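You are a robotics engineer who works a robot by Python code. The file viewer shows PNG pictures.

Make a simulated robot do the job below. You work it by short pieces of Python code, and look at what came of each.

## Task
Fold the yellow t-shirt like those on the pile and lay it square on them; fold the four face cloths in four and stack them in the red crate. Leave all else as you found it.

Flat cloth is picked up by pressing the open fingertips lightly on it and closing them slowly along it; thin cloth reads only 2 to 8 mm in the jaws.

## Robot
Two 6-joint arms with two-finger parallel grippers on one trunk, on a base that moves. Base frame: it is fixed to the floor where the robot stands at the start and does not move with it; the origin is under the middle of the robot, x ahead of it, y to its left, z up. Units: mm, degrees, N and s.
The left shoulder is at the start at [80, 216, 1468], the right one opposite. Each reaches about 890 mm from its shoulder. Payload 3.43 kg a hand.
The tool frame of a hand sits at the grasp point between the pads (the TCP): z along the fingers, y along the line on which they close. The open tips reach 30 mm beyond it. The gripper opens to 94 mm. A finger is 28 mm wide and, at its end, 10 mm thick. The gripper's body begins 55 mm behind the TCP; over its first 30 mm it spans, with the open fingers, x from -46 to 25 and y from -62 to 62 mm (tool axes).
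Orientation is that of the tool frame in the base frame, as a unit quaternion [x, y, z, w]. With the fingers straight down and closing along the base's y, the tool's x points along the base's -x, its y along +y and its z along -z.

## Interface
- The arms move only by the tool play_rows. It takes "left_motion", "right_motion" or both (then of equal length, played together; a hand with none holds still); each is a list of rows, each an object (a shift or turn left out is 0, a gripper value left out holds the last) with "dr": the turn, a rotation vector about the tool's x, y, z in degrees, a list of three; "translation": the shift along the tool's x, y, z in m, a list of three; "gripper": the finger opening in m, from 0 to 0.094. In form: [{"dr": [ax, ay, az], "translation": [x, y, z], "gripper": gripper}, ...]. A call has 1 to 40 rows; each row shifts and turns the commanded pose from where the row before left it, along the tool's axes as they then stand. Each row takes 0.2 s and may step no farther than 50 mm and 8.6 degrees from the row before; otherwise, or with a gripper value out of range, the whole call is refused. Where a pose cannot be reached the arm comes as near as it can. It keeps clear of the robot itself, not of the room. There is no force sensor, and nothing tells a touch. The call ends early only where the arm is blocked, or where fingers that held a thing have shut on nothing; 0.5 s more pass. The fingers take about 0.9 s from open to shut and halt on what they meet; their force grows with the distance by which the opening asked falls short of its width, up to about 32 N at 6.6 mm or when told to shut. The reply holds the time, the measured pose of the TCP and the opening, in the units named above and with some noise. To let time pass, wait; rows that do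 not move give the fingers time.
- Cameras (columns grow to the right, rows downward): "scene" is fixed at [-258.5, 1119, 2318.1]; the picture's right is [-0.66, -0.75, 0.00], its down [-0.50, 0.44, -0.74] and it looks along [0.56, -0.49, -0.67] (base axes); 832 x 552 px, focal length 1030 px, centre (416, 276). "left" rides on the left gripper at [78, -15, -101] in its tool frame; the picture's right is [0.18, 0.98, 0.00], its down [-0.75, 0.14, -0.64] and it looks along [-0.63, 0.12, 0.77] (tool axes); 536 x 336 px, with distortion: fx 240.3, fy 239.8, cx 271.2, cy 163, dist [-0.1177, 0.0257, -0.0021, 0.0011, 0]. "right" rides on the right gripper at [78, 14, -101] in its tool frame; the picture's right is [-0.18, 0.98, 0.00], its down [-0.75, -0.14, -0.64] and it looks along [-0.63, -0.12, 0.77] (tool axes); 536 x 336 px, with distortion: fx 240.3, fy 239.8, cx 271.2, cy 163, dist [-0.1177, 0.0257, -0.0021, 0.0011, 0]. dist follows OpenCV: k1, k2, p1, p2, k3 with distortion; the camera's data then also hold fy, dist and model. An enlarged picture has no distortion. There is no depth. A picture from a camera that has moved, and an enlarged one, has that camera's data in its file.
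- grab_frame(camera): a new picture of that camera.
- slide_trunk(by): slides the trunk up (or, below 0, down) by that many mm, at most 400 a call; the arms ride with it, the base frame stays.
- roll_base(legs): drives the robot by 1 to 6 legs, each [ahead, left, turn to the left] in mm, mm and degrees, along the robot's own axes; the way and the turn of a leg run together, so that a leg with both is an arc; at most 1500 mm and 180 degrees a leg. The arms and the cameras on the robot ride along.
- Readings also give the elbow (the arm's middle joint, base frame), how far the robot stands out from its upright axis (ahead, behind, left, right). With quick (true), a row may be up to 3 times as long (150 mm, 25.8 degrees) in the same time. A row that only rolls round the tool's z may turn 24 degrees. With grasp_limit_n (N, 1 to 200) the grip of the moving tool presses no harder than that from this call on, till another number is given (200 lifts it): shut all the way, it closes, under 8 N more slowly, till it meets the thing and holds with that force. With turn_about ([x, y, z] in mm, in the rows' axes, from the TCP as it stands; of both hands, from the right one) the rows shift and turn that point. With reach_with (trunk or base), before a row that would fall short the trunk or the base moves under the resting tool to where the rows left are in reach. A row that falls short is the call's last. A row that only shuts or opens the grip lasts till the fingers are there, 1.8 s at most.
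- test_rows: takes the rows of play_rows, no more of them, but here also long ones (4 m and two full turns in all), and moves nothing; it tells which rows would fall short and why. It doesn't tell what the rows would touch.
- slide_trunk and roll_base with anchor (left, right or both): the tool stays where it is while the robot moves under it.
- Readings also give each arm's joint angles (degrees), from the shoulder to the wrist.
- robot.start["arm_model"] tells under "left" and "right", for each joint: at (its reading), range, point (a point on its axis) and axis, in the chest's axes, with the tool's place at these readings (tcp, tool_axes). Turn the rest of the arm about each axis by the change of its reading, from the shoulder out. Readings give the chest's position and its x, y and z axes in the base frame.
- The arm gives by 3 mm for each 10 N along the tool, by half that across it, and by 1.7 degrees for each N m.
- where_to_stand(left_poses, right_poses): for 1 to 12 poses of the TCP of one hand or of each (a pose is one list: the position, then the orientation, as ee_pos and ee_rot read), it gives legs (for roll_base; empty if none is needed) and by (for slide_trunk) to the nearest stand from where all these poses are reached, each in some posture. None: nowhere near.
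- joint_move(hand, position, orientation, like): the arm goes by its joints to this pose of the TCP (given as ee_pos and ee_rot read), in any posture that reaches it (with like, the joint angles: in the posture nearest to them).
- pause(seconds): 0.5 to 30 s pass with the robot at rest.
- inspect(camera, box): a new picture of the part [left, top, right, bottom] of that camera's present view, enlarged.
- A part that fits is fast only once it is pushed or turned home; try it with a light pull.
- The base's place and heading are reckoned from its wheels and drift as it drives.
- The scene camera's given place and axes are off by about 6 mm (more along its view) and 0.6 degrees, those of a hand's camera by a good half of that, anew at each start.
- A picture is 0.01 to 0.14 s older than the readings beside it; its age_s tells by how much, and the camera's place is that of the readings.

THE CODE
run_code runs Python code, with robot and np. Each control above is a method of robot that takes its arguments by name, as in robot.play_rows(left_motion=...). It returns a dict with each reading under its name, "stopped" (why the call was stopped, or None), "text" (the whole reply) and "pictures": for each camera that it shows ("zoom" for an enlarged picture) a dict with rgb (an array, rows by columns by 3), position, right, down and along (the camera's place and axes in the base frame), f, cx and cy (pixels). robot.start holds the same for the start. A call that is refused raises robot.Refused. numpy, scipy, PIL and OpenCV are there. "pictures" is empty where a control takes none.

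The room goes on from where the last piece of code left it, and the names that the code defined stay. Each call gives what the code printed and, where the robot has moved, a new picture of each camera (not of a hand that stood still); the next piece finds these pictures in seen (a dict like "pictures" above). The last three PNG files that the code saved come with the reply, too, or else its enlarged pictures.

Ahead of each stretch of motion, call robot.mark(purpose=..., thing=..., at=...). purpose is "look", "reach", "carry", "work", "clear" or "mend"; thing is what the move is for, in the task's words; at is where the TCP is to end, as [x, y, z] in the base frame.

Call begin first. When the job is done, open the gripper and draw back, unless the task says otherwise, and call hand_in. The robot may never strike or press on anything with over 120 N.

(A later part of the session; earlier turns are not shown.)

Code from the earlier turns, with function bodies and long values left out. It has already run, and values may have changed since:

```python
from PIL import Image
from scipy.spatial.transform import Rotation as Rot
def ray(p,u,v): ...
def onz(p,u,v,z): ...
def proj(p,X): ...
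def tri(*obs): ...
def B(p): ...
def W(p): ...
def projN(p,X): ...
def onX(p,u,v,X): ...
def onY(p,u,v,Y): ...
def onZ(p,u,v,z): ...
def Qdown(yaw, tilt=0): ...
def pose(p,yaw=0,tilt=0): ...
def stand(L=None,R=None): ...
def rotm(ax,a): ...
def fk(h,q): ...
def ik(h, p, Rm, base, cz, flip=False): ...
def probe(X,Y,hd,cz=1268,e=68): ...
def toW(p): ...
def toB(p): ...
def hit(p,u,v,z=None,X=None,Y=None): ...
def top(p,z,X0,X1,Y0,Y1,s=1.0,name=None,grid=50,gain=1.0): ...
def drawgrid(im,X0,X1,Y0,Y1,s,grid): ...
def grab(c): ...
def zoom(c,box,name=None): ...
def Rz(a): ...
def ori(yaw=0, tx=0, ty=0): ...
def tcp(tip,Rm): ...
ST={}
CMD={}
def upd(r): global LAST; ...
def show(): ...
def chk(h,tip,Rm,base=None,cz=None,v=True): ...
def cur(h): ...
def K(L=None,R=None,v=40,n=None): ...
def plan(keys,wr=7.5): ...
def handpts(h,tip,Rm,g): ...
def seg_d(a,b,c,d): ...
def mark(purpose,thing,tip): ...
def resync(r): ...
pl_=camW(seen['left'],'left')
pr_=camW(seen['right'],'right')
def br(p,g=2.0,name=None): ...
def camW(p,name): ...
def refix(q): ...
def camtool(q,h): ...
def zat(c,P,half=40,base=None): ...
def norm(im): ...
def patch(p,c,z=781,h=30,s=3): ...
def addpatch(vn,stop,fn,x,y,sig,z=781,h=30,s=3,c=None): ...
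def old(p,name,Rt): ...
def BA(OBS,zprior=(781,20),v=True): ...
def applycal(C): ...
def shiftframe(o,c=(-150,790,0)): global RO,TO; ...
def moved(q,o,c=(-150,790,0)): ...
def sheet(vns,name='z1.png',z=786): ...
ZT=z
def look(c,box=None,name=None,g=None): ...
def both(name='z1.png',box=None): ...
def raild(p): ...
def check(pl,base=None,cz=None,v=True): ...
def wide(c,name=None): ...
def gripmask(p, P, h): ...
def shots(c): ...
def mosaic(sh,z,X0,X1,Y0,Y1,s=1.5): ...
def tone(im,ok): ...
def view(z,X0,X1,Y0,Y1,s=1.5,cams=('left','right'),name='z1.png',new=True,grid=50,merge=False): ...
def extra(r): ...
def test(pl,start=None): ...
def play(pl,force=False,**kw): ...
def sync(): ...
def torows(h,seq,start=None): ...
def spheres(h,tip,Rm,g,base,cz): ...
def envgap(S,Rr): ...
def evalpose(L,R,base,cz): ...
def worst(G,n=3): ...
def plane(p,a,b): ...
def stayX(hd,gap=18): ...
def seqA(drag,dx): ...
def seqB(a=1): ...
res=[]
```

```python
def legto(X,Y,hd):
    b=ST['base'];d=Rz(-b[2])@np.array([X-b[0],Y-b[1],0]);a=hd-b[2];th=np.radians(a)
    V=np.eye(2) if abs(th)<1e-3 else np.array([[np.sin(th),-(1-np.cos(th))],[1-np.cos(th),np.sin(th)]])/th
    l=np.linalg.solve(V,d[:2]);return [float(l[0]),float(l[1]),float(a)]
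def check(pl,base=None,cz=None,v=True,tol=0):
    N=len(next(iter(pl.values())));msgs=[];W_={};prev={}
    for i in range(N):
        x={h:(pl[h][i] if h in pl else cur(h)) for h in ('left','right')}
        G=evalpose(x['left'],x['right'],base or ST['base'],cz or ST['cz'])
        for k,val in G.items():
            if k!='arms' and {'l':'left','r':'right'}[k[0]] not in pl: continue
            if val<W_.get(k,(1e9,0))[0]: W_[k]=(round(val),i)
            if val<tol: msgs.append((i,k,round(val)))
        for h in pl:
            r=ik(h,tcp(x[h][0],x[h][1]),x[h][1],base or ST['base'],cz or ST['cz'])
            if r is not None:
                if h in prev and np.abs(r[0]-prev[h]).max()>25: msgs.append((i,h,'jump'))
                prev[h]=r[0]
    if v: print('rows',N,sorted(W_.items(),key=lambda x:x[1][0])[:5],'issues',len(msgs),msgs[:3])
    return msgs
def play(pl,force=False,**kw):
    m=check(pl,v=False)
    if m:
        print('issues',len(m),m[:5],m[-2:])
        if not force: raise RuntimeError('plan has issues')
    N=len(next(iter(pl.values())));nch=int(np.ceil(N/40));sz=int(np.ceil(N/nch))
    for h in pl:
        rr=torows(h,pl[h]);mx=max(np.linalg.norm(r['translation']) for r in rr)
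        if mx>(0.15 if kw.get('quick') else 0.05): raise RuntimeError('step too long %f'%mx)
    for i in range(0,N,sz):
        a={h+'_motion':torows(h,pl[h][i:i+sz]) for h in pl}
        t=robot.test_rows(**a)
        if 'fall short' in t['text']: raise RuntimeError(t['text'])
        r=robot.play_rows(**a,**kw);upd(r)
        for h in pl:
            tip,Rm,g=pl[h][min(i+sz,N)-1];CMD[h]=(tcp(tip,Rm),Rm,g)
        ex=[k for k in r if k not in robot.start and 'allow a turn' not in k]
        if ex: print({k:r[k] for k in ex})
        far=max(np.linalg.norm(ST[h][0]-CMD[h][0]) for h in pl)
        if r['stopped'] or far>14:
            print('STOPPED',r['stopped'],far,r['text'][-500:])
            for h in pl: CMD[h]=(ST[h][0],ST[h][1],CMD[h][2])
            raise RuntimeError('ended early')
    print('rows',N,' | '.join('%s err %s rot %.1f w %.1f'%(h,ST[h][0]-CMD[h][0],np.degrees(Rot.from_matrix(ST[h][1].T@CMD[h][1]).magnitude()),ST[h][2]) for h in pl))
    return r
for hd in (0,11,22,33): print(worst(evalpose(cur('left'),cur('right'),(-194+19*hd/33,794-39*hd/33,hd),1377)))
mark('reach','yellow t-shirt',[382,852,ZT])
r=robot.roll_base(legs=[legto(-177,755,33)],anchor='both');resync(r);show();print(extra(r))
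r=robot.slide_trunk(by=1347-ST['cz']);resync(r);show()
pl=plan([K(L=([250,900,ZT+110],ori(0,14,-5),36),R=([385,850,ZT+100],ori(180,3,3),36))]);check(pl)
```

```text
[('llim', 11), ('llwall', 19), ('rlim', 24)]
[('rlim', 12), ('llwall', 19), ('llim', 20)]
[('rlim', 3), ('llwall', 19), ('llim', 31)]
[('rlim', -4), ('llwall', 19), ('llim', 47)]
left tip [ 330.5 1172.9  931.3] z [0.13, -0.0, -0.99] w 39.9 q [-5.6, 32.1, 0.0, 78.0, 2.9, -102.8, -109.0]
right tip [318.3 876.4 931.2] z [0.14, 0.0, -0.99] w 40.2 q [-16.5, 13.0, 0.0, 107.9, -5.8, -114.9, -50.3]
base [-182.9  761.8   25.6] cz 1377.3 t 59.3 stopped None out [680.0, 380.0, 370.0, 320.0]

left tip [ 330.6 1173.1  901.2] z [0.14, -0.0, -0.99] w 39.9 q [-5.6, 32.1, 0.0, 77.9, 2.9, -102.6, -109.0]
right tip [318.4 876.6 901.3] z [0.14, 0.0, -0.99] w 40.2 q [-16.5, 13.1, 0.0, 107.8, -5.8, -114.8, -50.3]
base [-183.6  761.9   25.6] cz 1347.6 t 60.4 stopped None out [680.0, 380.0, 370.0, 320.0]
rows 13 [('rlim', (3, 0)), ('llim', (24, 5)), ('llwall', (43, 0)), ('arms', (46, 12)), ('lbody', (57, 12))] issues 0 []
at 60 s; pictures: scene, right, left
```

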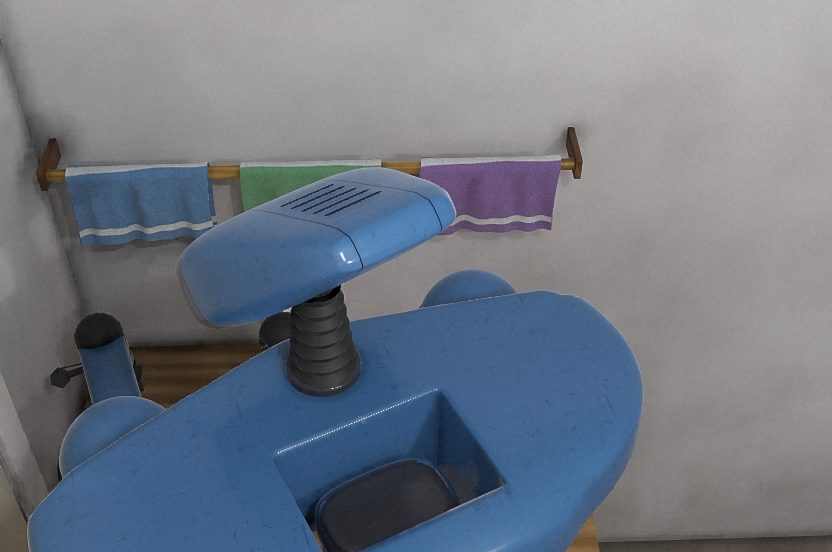

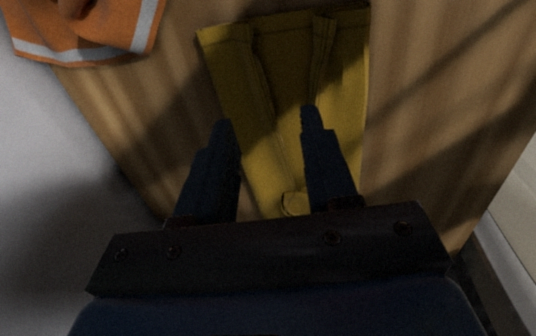

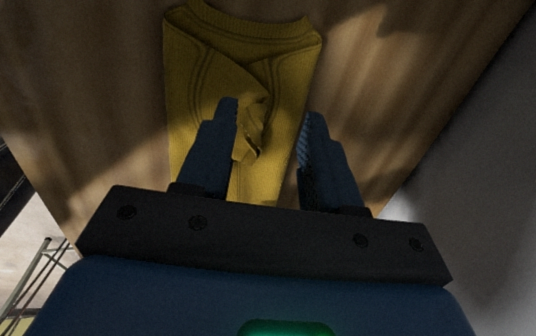

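```python
for b in [ST['base'],(-177,755,33)]:
    print([worst(evalpose(L,R,b,1347),2) for L,R in seqA(130,-15)])
def pre(x,bnew):
    # pose (tip,R,g) wanted after the base has gone to bnew -> the same pose relative to the present base
    b=ST['base'];Rr=Rz(b[2]-bnew[2]);return (Rr@(np.array(x[0],float)-[bnew[0],bnew[1],0])+[b[0],b[1],0],Rr@x[1],x[2])
bn=(-177,755,33)
play(plan([K(L=pre(([250,870,ZT+100],ori(0,14,-3),36),bn),R=pre(([385,850,ZT+100],ori(180,3,3),36),bn))]))
r=robot.roll_base(legs=[legto(*bn)]);resync(r);show()
view(ZT+5,20,460,640,1240,1.25)
```

```text
[[('arms', 10), ('rlim', 55)], [('rcrate', 14), ('rlim', 18)], [('rlim', 20), ('arms', 35)], [('rreach', -99), ('llim', 48)], [('rext', 9), ('arms', 25)]]
[[('arms', 10), ('rlim', 49)], [('rlim', 13), ('rcrate', 14)], [('rlim', 15), ('arms', 33)], [('arms', 39), ('rext', 39)], [('arms', 25), ('llim', 69)]]
rows 12 left err [ 1.4 -0.1 -0.4] rot 0.3 w 36.0 | right err [ 1.1 -0.1 -0.9] rot 0.3 w 36.0
left tip [250.8 870.9 880.4] z [0.24, -0.05, -0.97] w 36.0 q [-46.0, 15.0, 0.0, 100.1, -0.3, -100.9, 12.8]
right tip [385.6 850.4 879.9] z [0.05, 0.05, -1.0] w 36.0 q [2.0, 14.5, 0.0, 102.0, 1.1, -112.5, -148.3]
base [-176.9  755.6   33. ] cz 1347.6 t 65.4 stopped None out [600.0, 380.0, 360.0, 330.0]
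at 65 s; pictures: scene, right, left, z1.png
```

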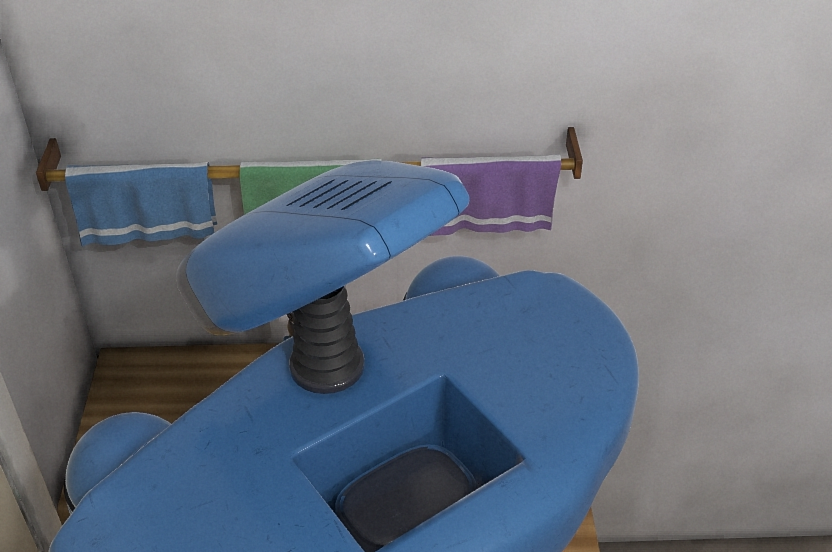

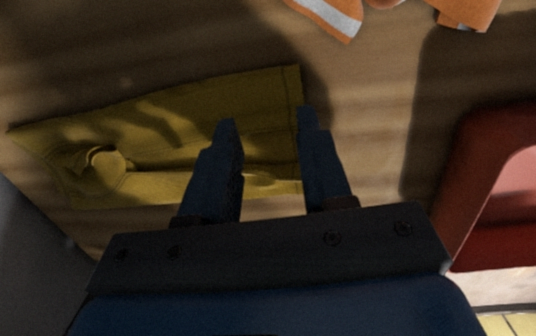

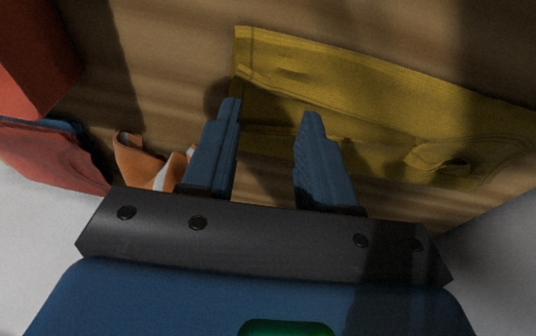

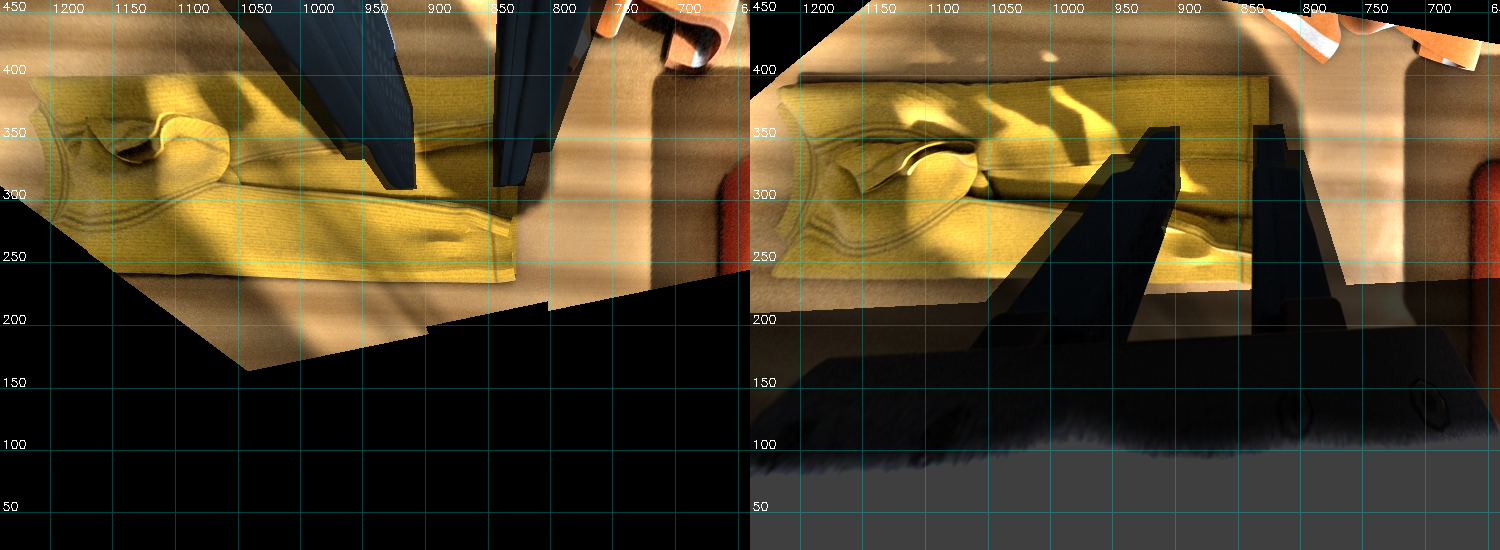

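```python
sync()
play(plan([K(L=([253,853,ZT+28],ori(0,10)),R=([382,849,ZT+28],ori(180,0)),v=30),K(L=([253,852,783],None),R=([382,849,781],None),n=4)]))
show()
mark('work','yellow t-shirt',[365,1040,ZT+25])
play(plan([K(L=(None,None,0),R=(None,None,0),n=8),K(n=1)]))
both('z2.png')
```

```text
rows 7 left err [ 0.3 -0.3  2.6] rot 0.5 w 36.0 | right err [-0.5 -0.3  3.6] rot 0.5 w 36.3
left tip [253.5 851.8 785.6] z [0.18, 0.0, -0.98] w 36.0 q [-49.2, 16.5, 0.0, 81.1, -2.9, -87.7, 16.2]
right tip [381.7 848.8 784.6] z [0.01, 0.0, -1.0] w 36.3 q [1.3, 13.3, 0.0, 86.0, -0.1, -99.0, -148.1]
base [-178.6  754.7   33. ] cz 1347.9 t 67.1 stopped None out [600.0, 380.0, 360.0, 330.0]
rows 9 left err [-0.2 -0.8  2. ] rot 0.3 w 2.1 | right err [0.2 0.2 4. ] rot 0.4 w 6.9
at 76 s; pictures: scene, right, left, z2.png
```

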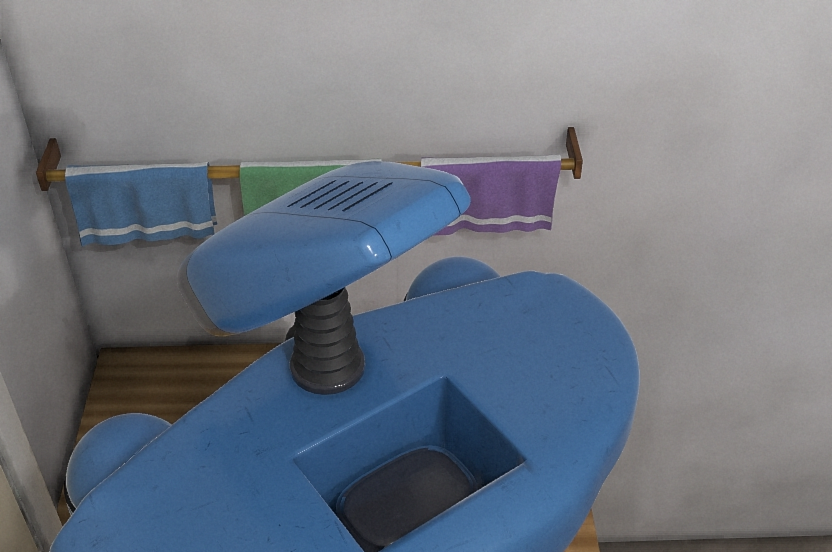

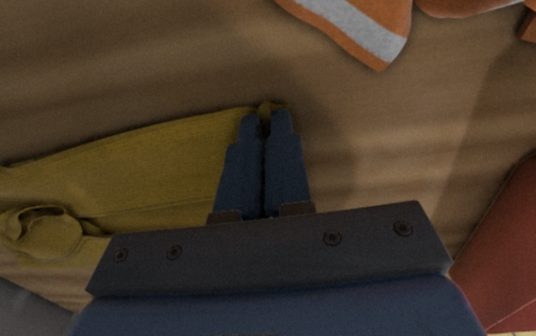

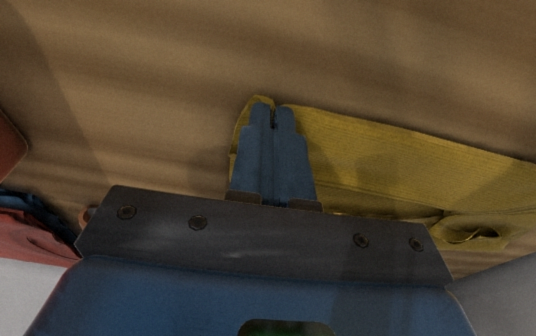

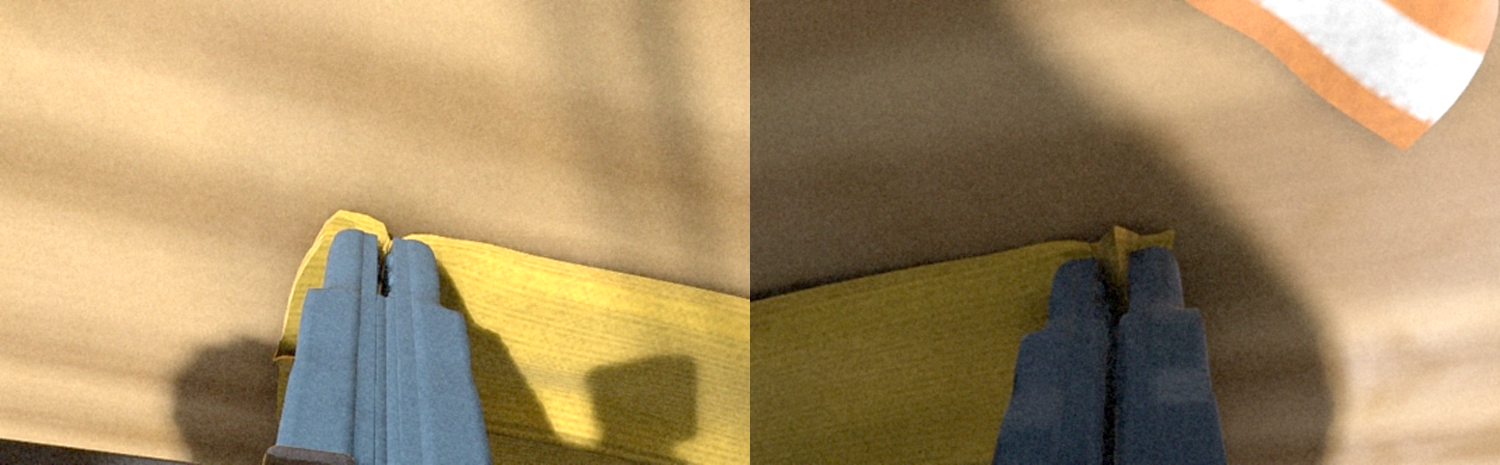

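```python
a=look('left',[215,75,325,143]);b=look('right',[215,80,325,148])
Image.fromarray(np.hstack([a,b])).save('z1.png')
view(ZT+4,200,430,790,1000,3,name='z2.png',grid=20)
for tl,tr,ty in [(0,0,0),(0,-8,0),(0,0,12),(0,-5,10),(3,-5,10)]:
    print(tl,tr,ty,worst(evalpose(([253,840,784],ori(0,tl),36),([382,849,785],ori(180,tr,ty),7),ST['base'],ST['cz'])))
```

```text
0 0 0 [('arms', -20), ('rlim', 47), ('llim', 62)]
0 -8 0 [('arms', -8), ('rlim', 33), ('llim', 62)]
0 0 12 [('arms', 14), ('rlim', 58), ('llim', 62)]
0 -5 10 [('arms', 14), ('rlim', 49), ('llim', 62)]
3 -5 10 [('arms', 19), ('rlim', 49), ('llim', 67)]
at 76 s; pictures: z1.png, z2.png
```

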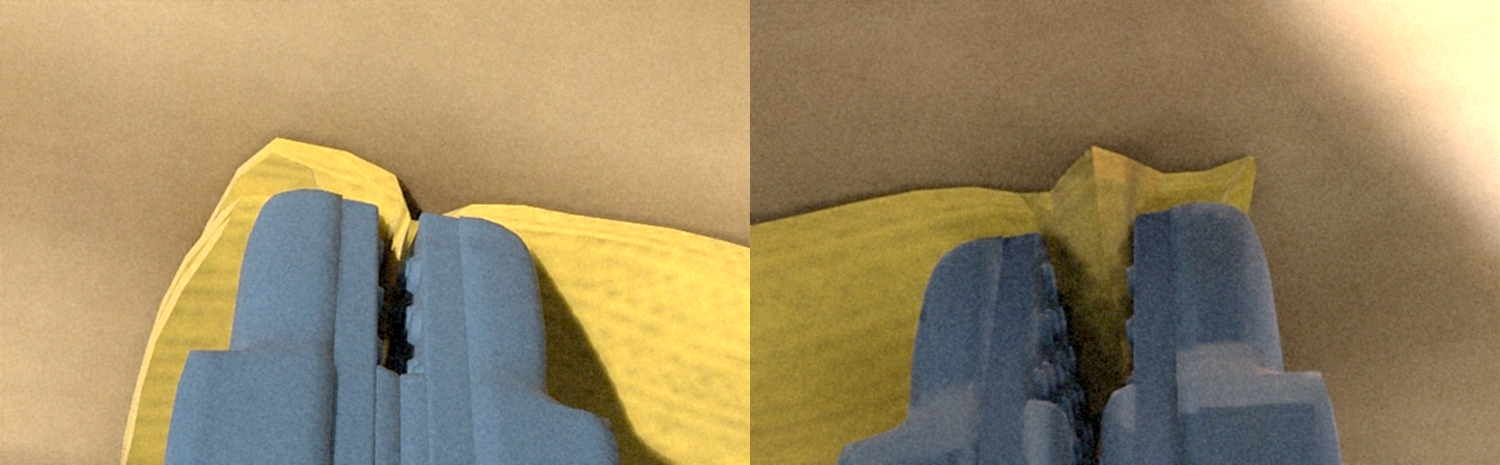

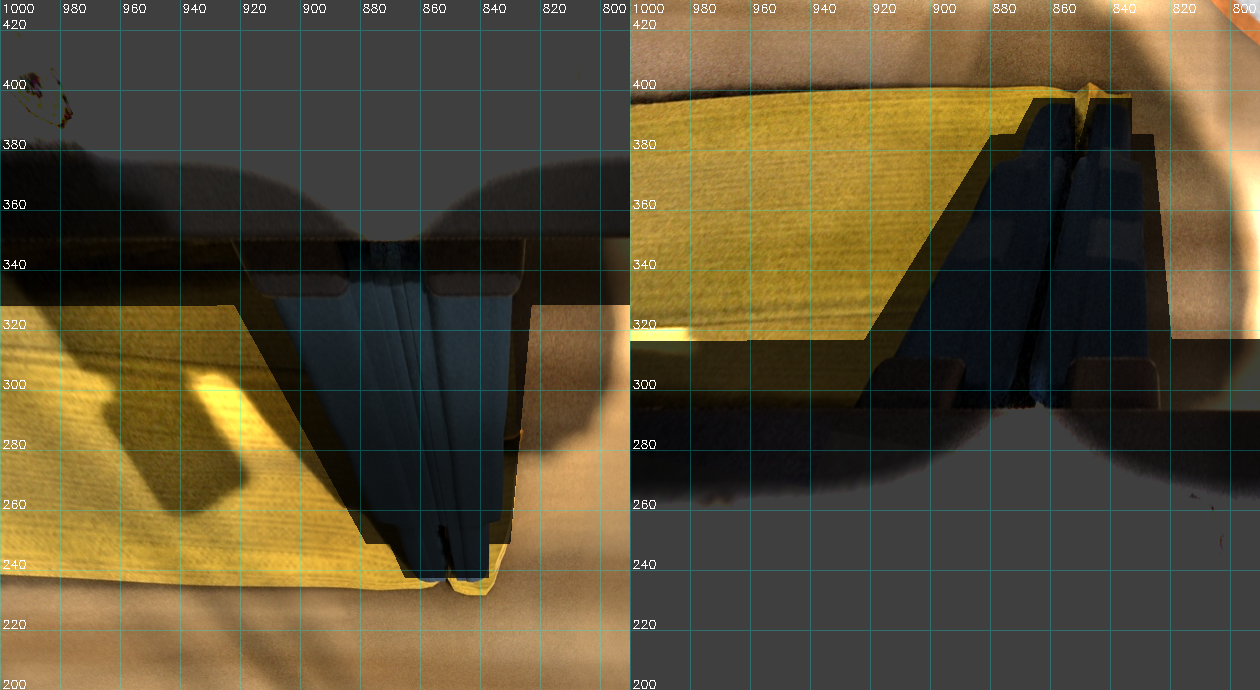

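```python
mark('mend','yellow t-shirt',[254,849,ZT])
play(plan([K(L=([253,852,790],None,12),R=([382,849,787],ori(180,0,4)),n=2),K(L=([254,850,797],ori(0,3),36),R=([382,849,789],ori(180,0,12)),n=3),K(L=([255,850,794],ori(0,0)),n=2)]))
a=look('left',[190,50,360,155]);view(ZT+4,200,330,790,920,4,cams=('left',),name='z2.png',grid=20)
Image.fromarray(a).save('z1.png')
```

```text
rows 7 left err [0.7 0.  0.3] rot 0.3 w 36.3 | right err [ 0.4 -0.5  0.5] rot 0.2 w 6.3
at 78 s; pictures: scene, right, left, z2.png, z1.png
```

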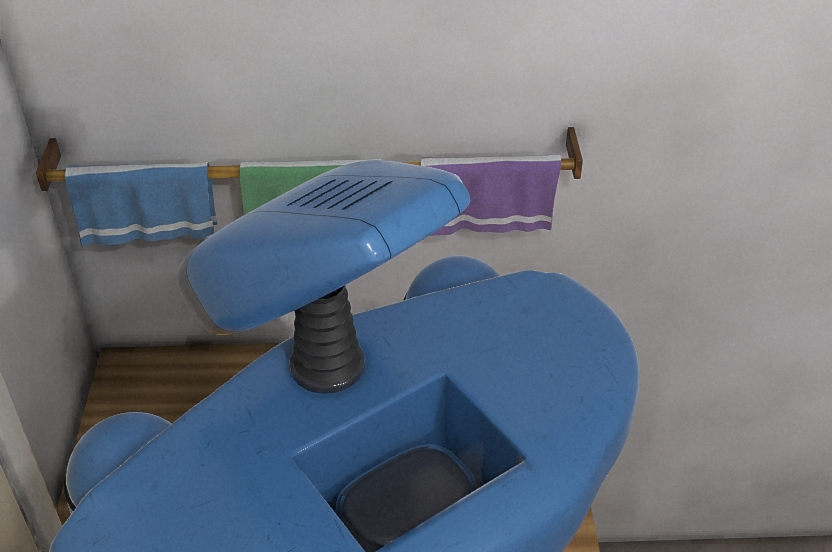

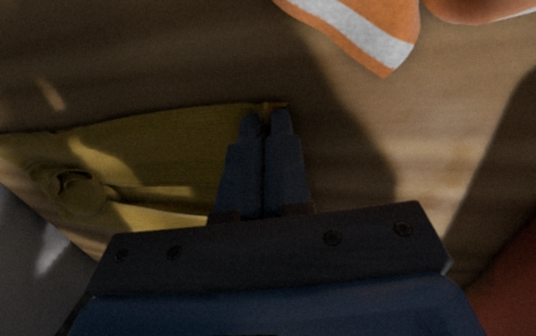

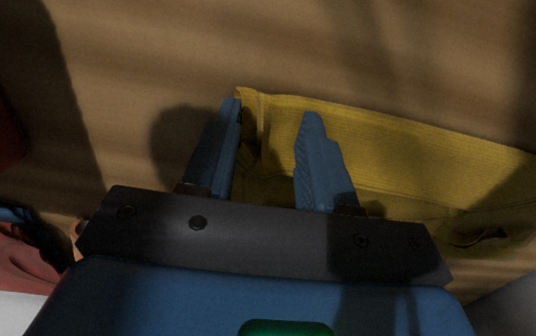

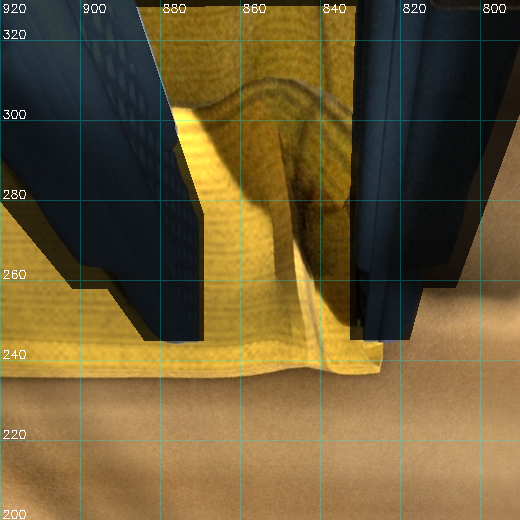

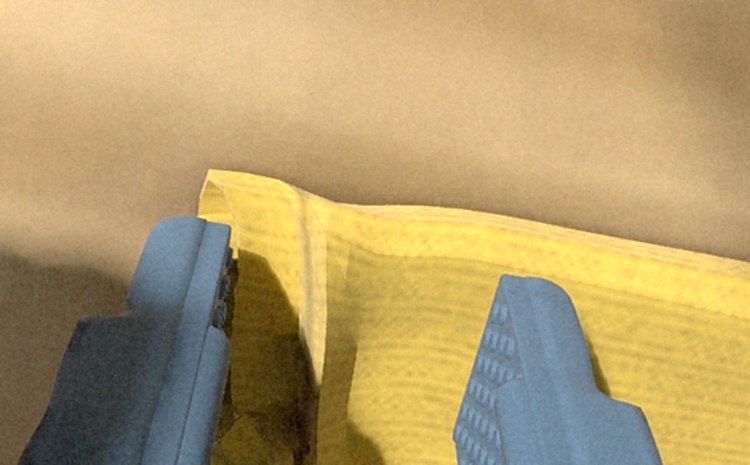

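```python
play(plan([K(L=([253,851,780.5],None),n=3),K(n=1),K(L=(None,None,0),n=8),K(n=1)]))
show();both('z2.png',[190,50,360,155])
```

```text
rows 13 left err [ 1.3 -1.1  3.6] rot 0.3 w 6.6
left tip [254.4 849.8 784.1] z [0.0, -0.0, -1.0] w 6.6 q [-48.1, 23.7, 0.0, 70.9, 0.0, -94.4, 15.2]
right tip [381.8 848.4 789.9] z [0.0, 0.21, -0.98] w 6.3 q [7.2, 9.6, 0.0, 91.1, 10.9, -95.2, -152.5]
base [-177.9  754.6   33. ] cz 1347.6 t 85.9 stopped None out [580.0, 380.0, 360.0, 330.0]
at 86 s; pictures: scene, left, z2.png
```

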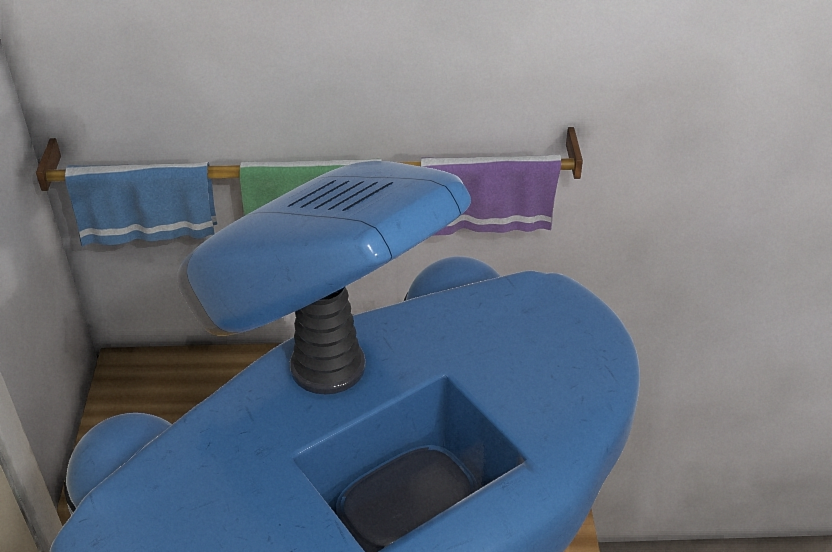

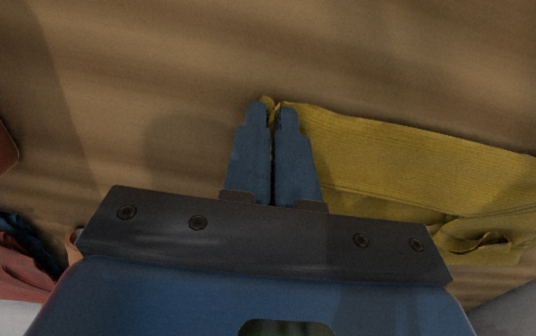

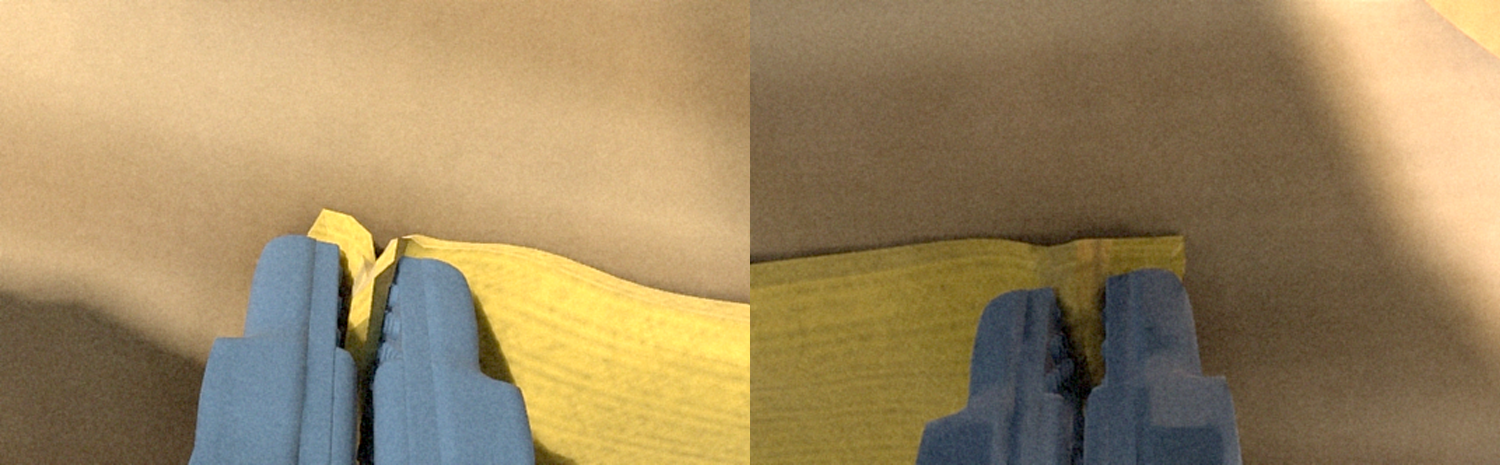

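```python
mark('work','yellow t-shirt',[372,1024,ZT+25])
keys=[K(L=([252,835,ZT+13],ori(0,4,-4)),R=([381,833,ZT+15],ori(180,2,12)),n=2),
      K(L=([246,725,ZT+15],ori(0,12,-20)),R=([375,725,ZT+15],ori(180,8,14)),n=5),K(n=1)]
pl=plan(keys);check(pl);play(pl)
show();view(ZT+5,180,460,690,1140,1.6)
```

```text
rows 8 [('rlim', (7, 6)), ('rcrate', (9, 6)), ('arms', (31, 0)), ('rbody', (45, 7)), ('lcrate', (49, 7))] issues 0 []
rows 8 left err [ 0.4 -0.3 -0.5] rot 0.3 w 6.0 | right err [-0.1 -0.6 -0. ] rot 0.2 w 6.3
left tip [246.4 724.8 795.3] z [0.2, -0.34, -0.92] w 6.0 q [-55.4, 17.0, 0.0, 79.6, 13.9, -77.9, 21.9]
right tip [375.  724.5 795.9] z [0.14, 0.24, -0.96] w 6.3 q [24.7, -2.6, 0.0, 106.0, 12.8, -93.1, -169.8]
base [-176.9  755.2   33. ] cz 1347.6 t 87.8 stopped None out [490.0, 380.0, 360.0, 430.0]
at 88 s; pictures: scene, right, left, z1.png
```

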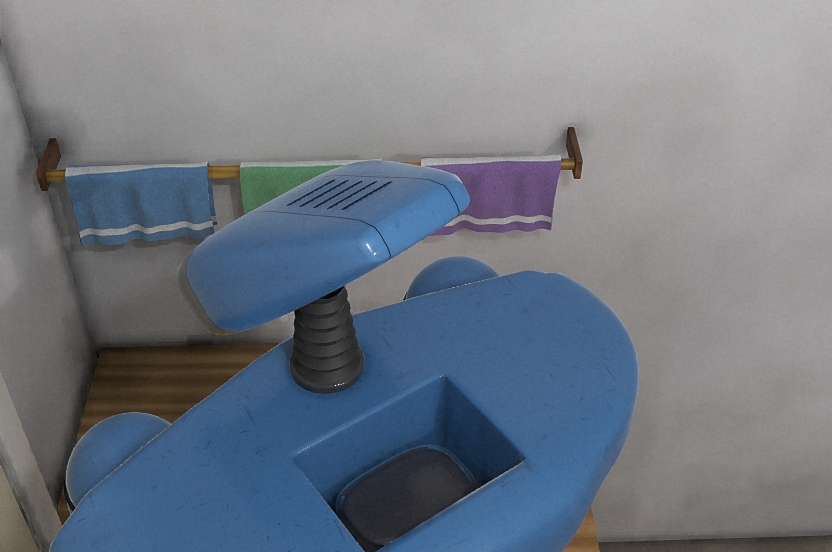

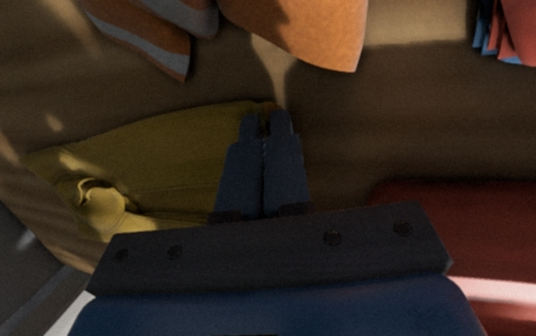

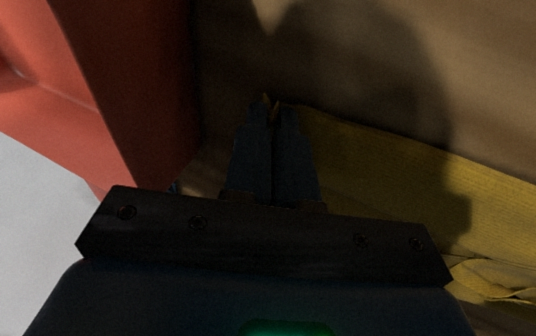

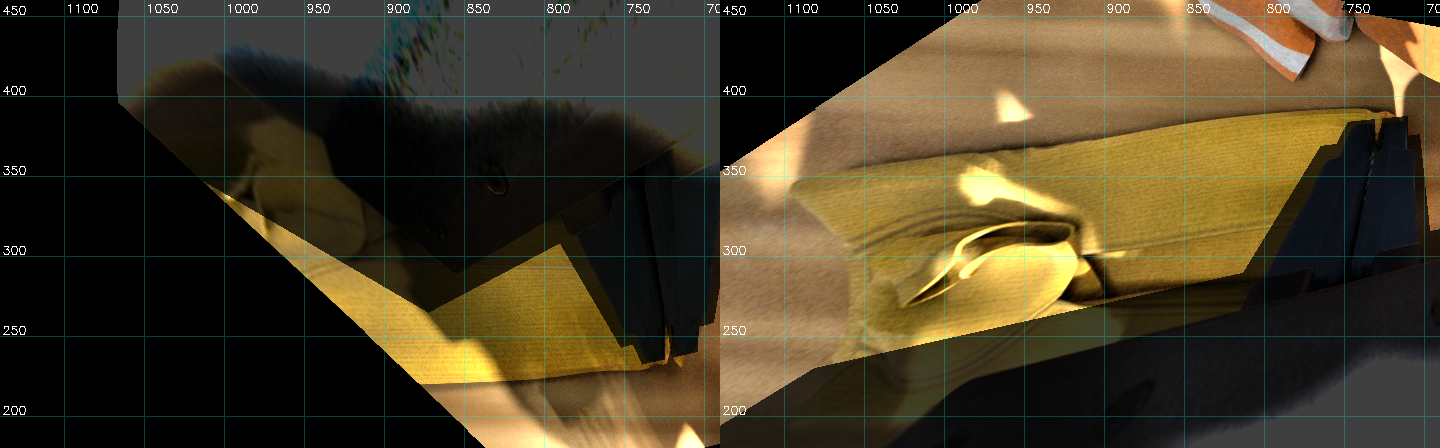

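```python
keys=[K(L=([239,800,ZT+80],ori(0,16,-18)),R=([367,806,ZT+80],ori(180,9,12)),n=3),
      K(L=([232,872,ZT+128],ori(2,18,-15)),R=([360,884,ZT+128],ori(182,10,8)),n=3),
      K(L=([226,940,ZT+100],ori(4,15,-18)),R=([353,958,ZT+100],ori(184,8,0)),n=3)]
pl=plan(keys);check(pl);play(pl)
show();view(ZT+4,150,430,820,1140,2.2,grid=20)
```

```text
rows 9 [('rlim', (13, 6)), ('arms', (25, 6)), ('rcrate', (39, 0)), ('llim', (40, 7)), ('lbody', (41, 2))] issues 0 []
rows 9 left err [-0.1  0.5 -1. ] rot 0.3 w 6.0 | right err [0.6 0.1 0.4] rot 0.2 w 6.0
left tip [226.  940.6 879.9] z [0.26, -0.3, -0.92] w 6.0 q [-28.5, 8.6, 0.0, 106.5, 19.0, -100.3, 5.6]
right tip [353.4 958.1 881.3] z [0.14, 0.0, -0.99] w 6.0 q [-14.2, 19.7, 0.0, 94.4, -5.9, -108.6, -139.0]
base [-176.6  756.1   33. ] cz 1347.6 t 90.1 stopped None out [620.0, 380.0, 360.0, 330.0]
at 90 s; pictures: scene, right, left, z1.png
```

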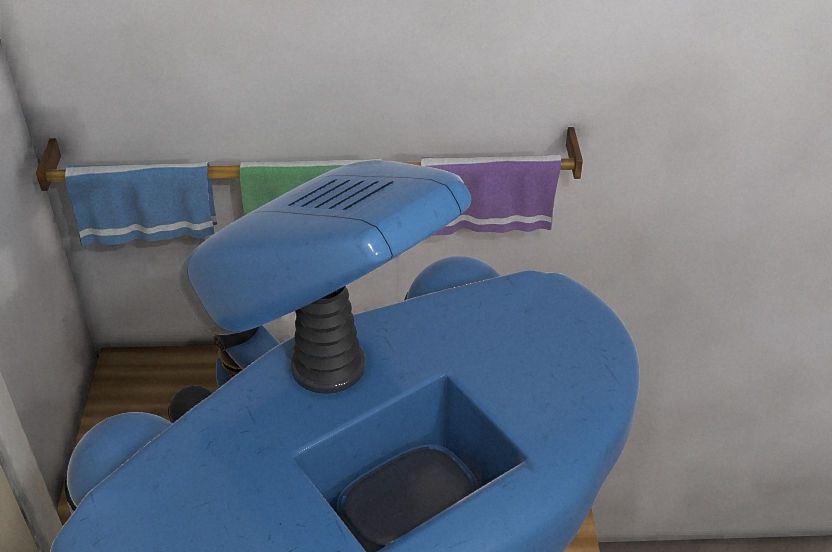

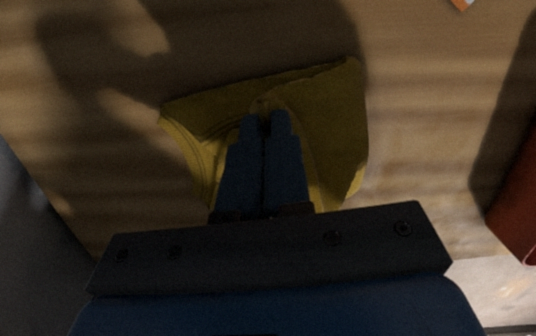

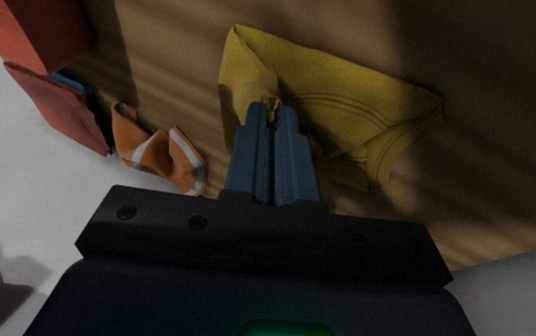

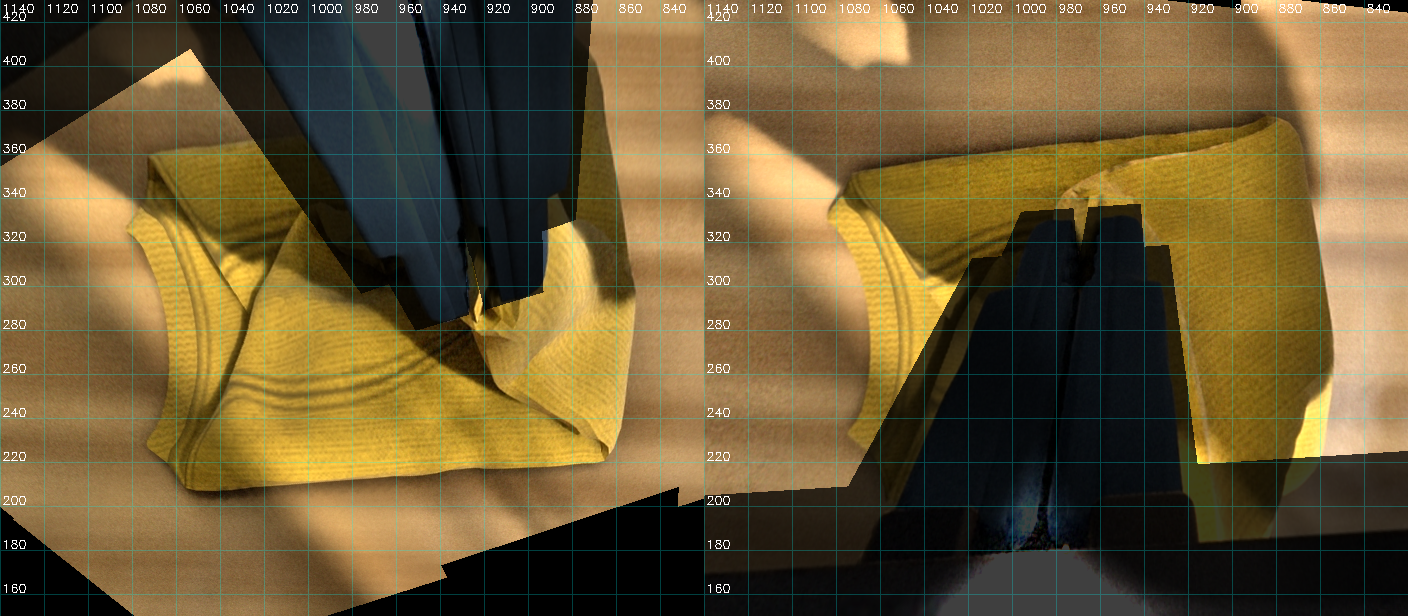

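```python
keys=[K(L=([222,985,ZT+60],ori(5,11,-23)),R=([349,1003,ZT+60],ori(185,5,-8)),n=2),
      K(L=([220,1012,ZT+24],ori(5,6,-28)),R=([347,1031,ZT+24],ori(185,3,-16)),n=3)]
pl=plan(keys);check(pl);play(pl)
show();view(ZT+8,150,430,820,1140,2.2,grid=20)
```

```text
rows 5 [('rlim', (26, 0)), ('arms', (35, 4)), ('llim', (45, 0)), ('lbody', (57, 0)), ('rext', (69, 4))] issues 0 []
rows 5 left err [-0.  -1.   0.4] rot 0.4 w 5.1 | right err [ 0.  -0.7  0.3] rot 0.2 w 4.8
left tip [ 220.1 1011.2  805.2] z [0.1, -0.46, -0.88] w 5.1 q [-14.6, 14.6, 0.0, 83.1, 28.6, -99.6, -8.9]
right tip [ 347.  1030.4  805.2] z [0.05, -0.27, -0.96] w 4.8 q [-22.5, 41.1, 0.0, 43.2, -11.4, -95.7, -129.5]
base [-177.2  754.2   33. ] cz 1347.6 t 91.9 stopped None out [690.0, 380.0, 360.0, 330.0]
at 92 s; pictures: scene, right, left, z1.png
```

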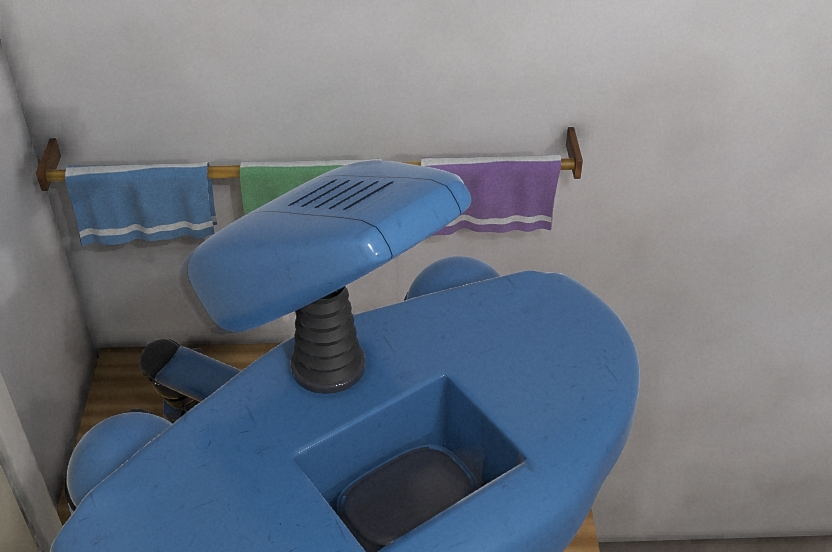

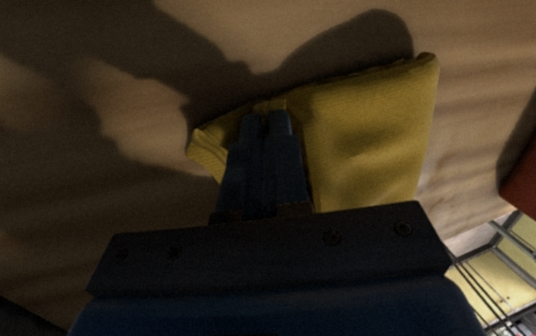

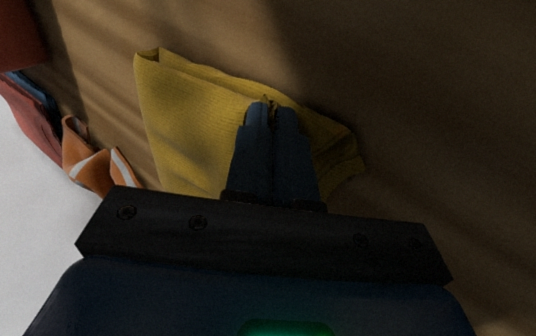

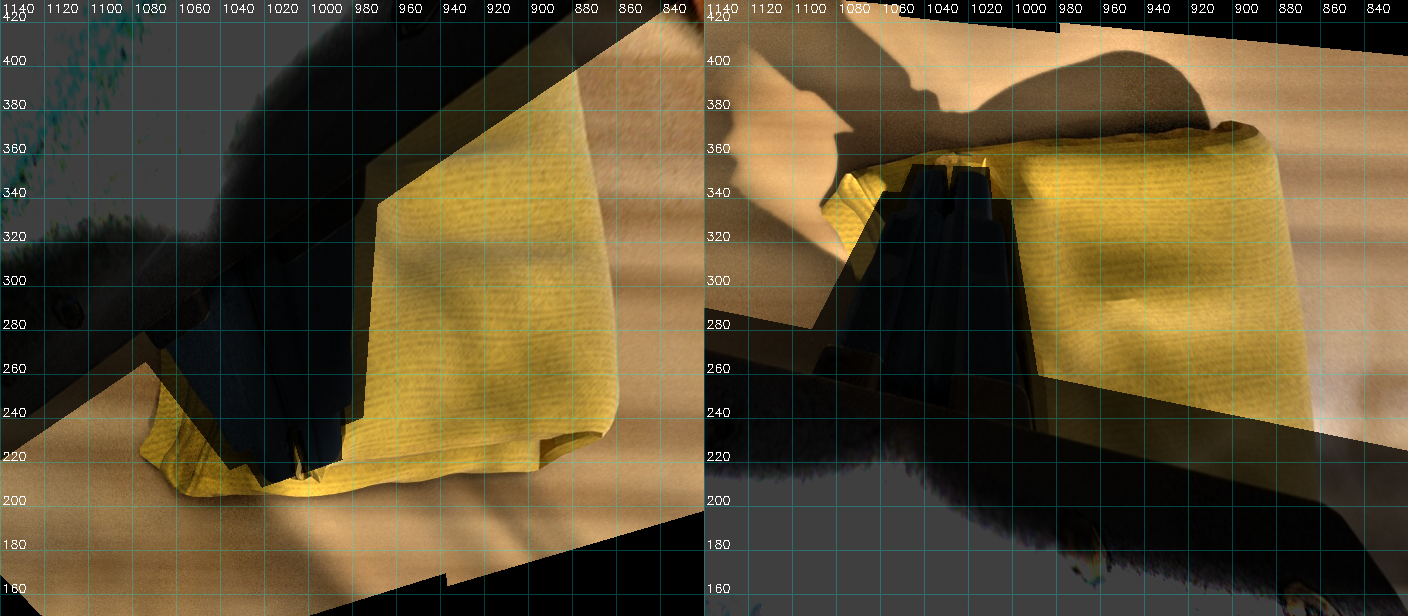

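```python
mark('clear','yellow t-shirt',[340,1070,ZT+60])
keys=[K(L=([220,1016,ZT+19],None),R=([347,1034,ZT+18],None),n=1),K(L=(None,None,18),R=(None,None,18),n=1),K(n=2),
      K(L=([217,1042,ZT+21],None),R=([344,1060,ZT+20],ori(185,3,-12)),n=3),
      K(L=([218,1062,ZT+60],ori(5,3,-8),44),R=([342,1068,ZT+60],ori(185,2,-2),44),n=3)]
pl=plan(keys);check(pl);play(pl)
show();view(ZT+8,150,430,820,1140,2.2,grid=20);both('z2.png',[60,0,480,260])
```

```text
rows 10 [('llim', (24, 9)), ('arms', (28, 9)), ('rext', (49, 6)), ('rlim', (55, 9)), ('ltable', (67, 4))] issues 0 []
rows 10 left err [-0.3 -0.4  0.4] rot 0.4 w 43.5 | right err [-0.  -1.3  1. ] rot 0.1 w 43.5
left tip [ 217.7 1061.7  841.2] z [0.05, -0.14, -0.99] w 43.5 q [-18.3, 15.9, 0.0, 92.5, 8.7, -107.2, -6.8]
right tip [ 342.  1066.7  841.8] z [0.04, -0.03, -1.0] w 43.5 q [-21.4, 35.7, 0.0, 61.2, -2.8, -97.3, -130.9]
base [-177.   754.8   33. ] cz 1347.6 t 99.1 stopped None out [690.0, 380.0, 360.0, 330.0]
at 99 s; pictures: scene, right, left, z1.png, z2.png
```

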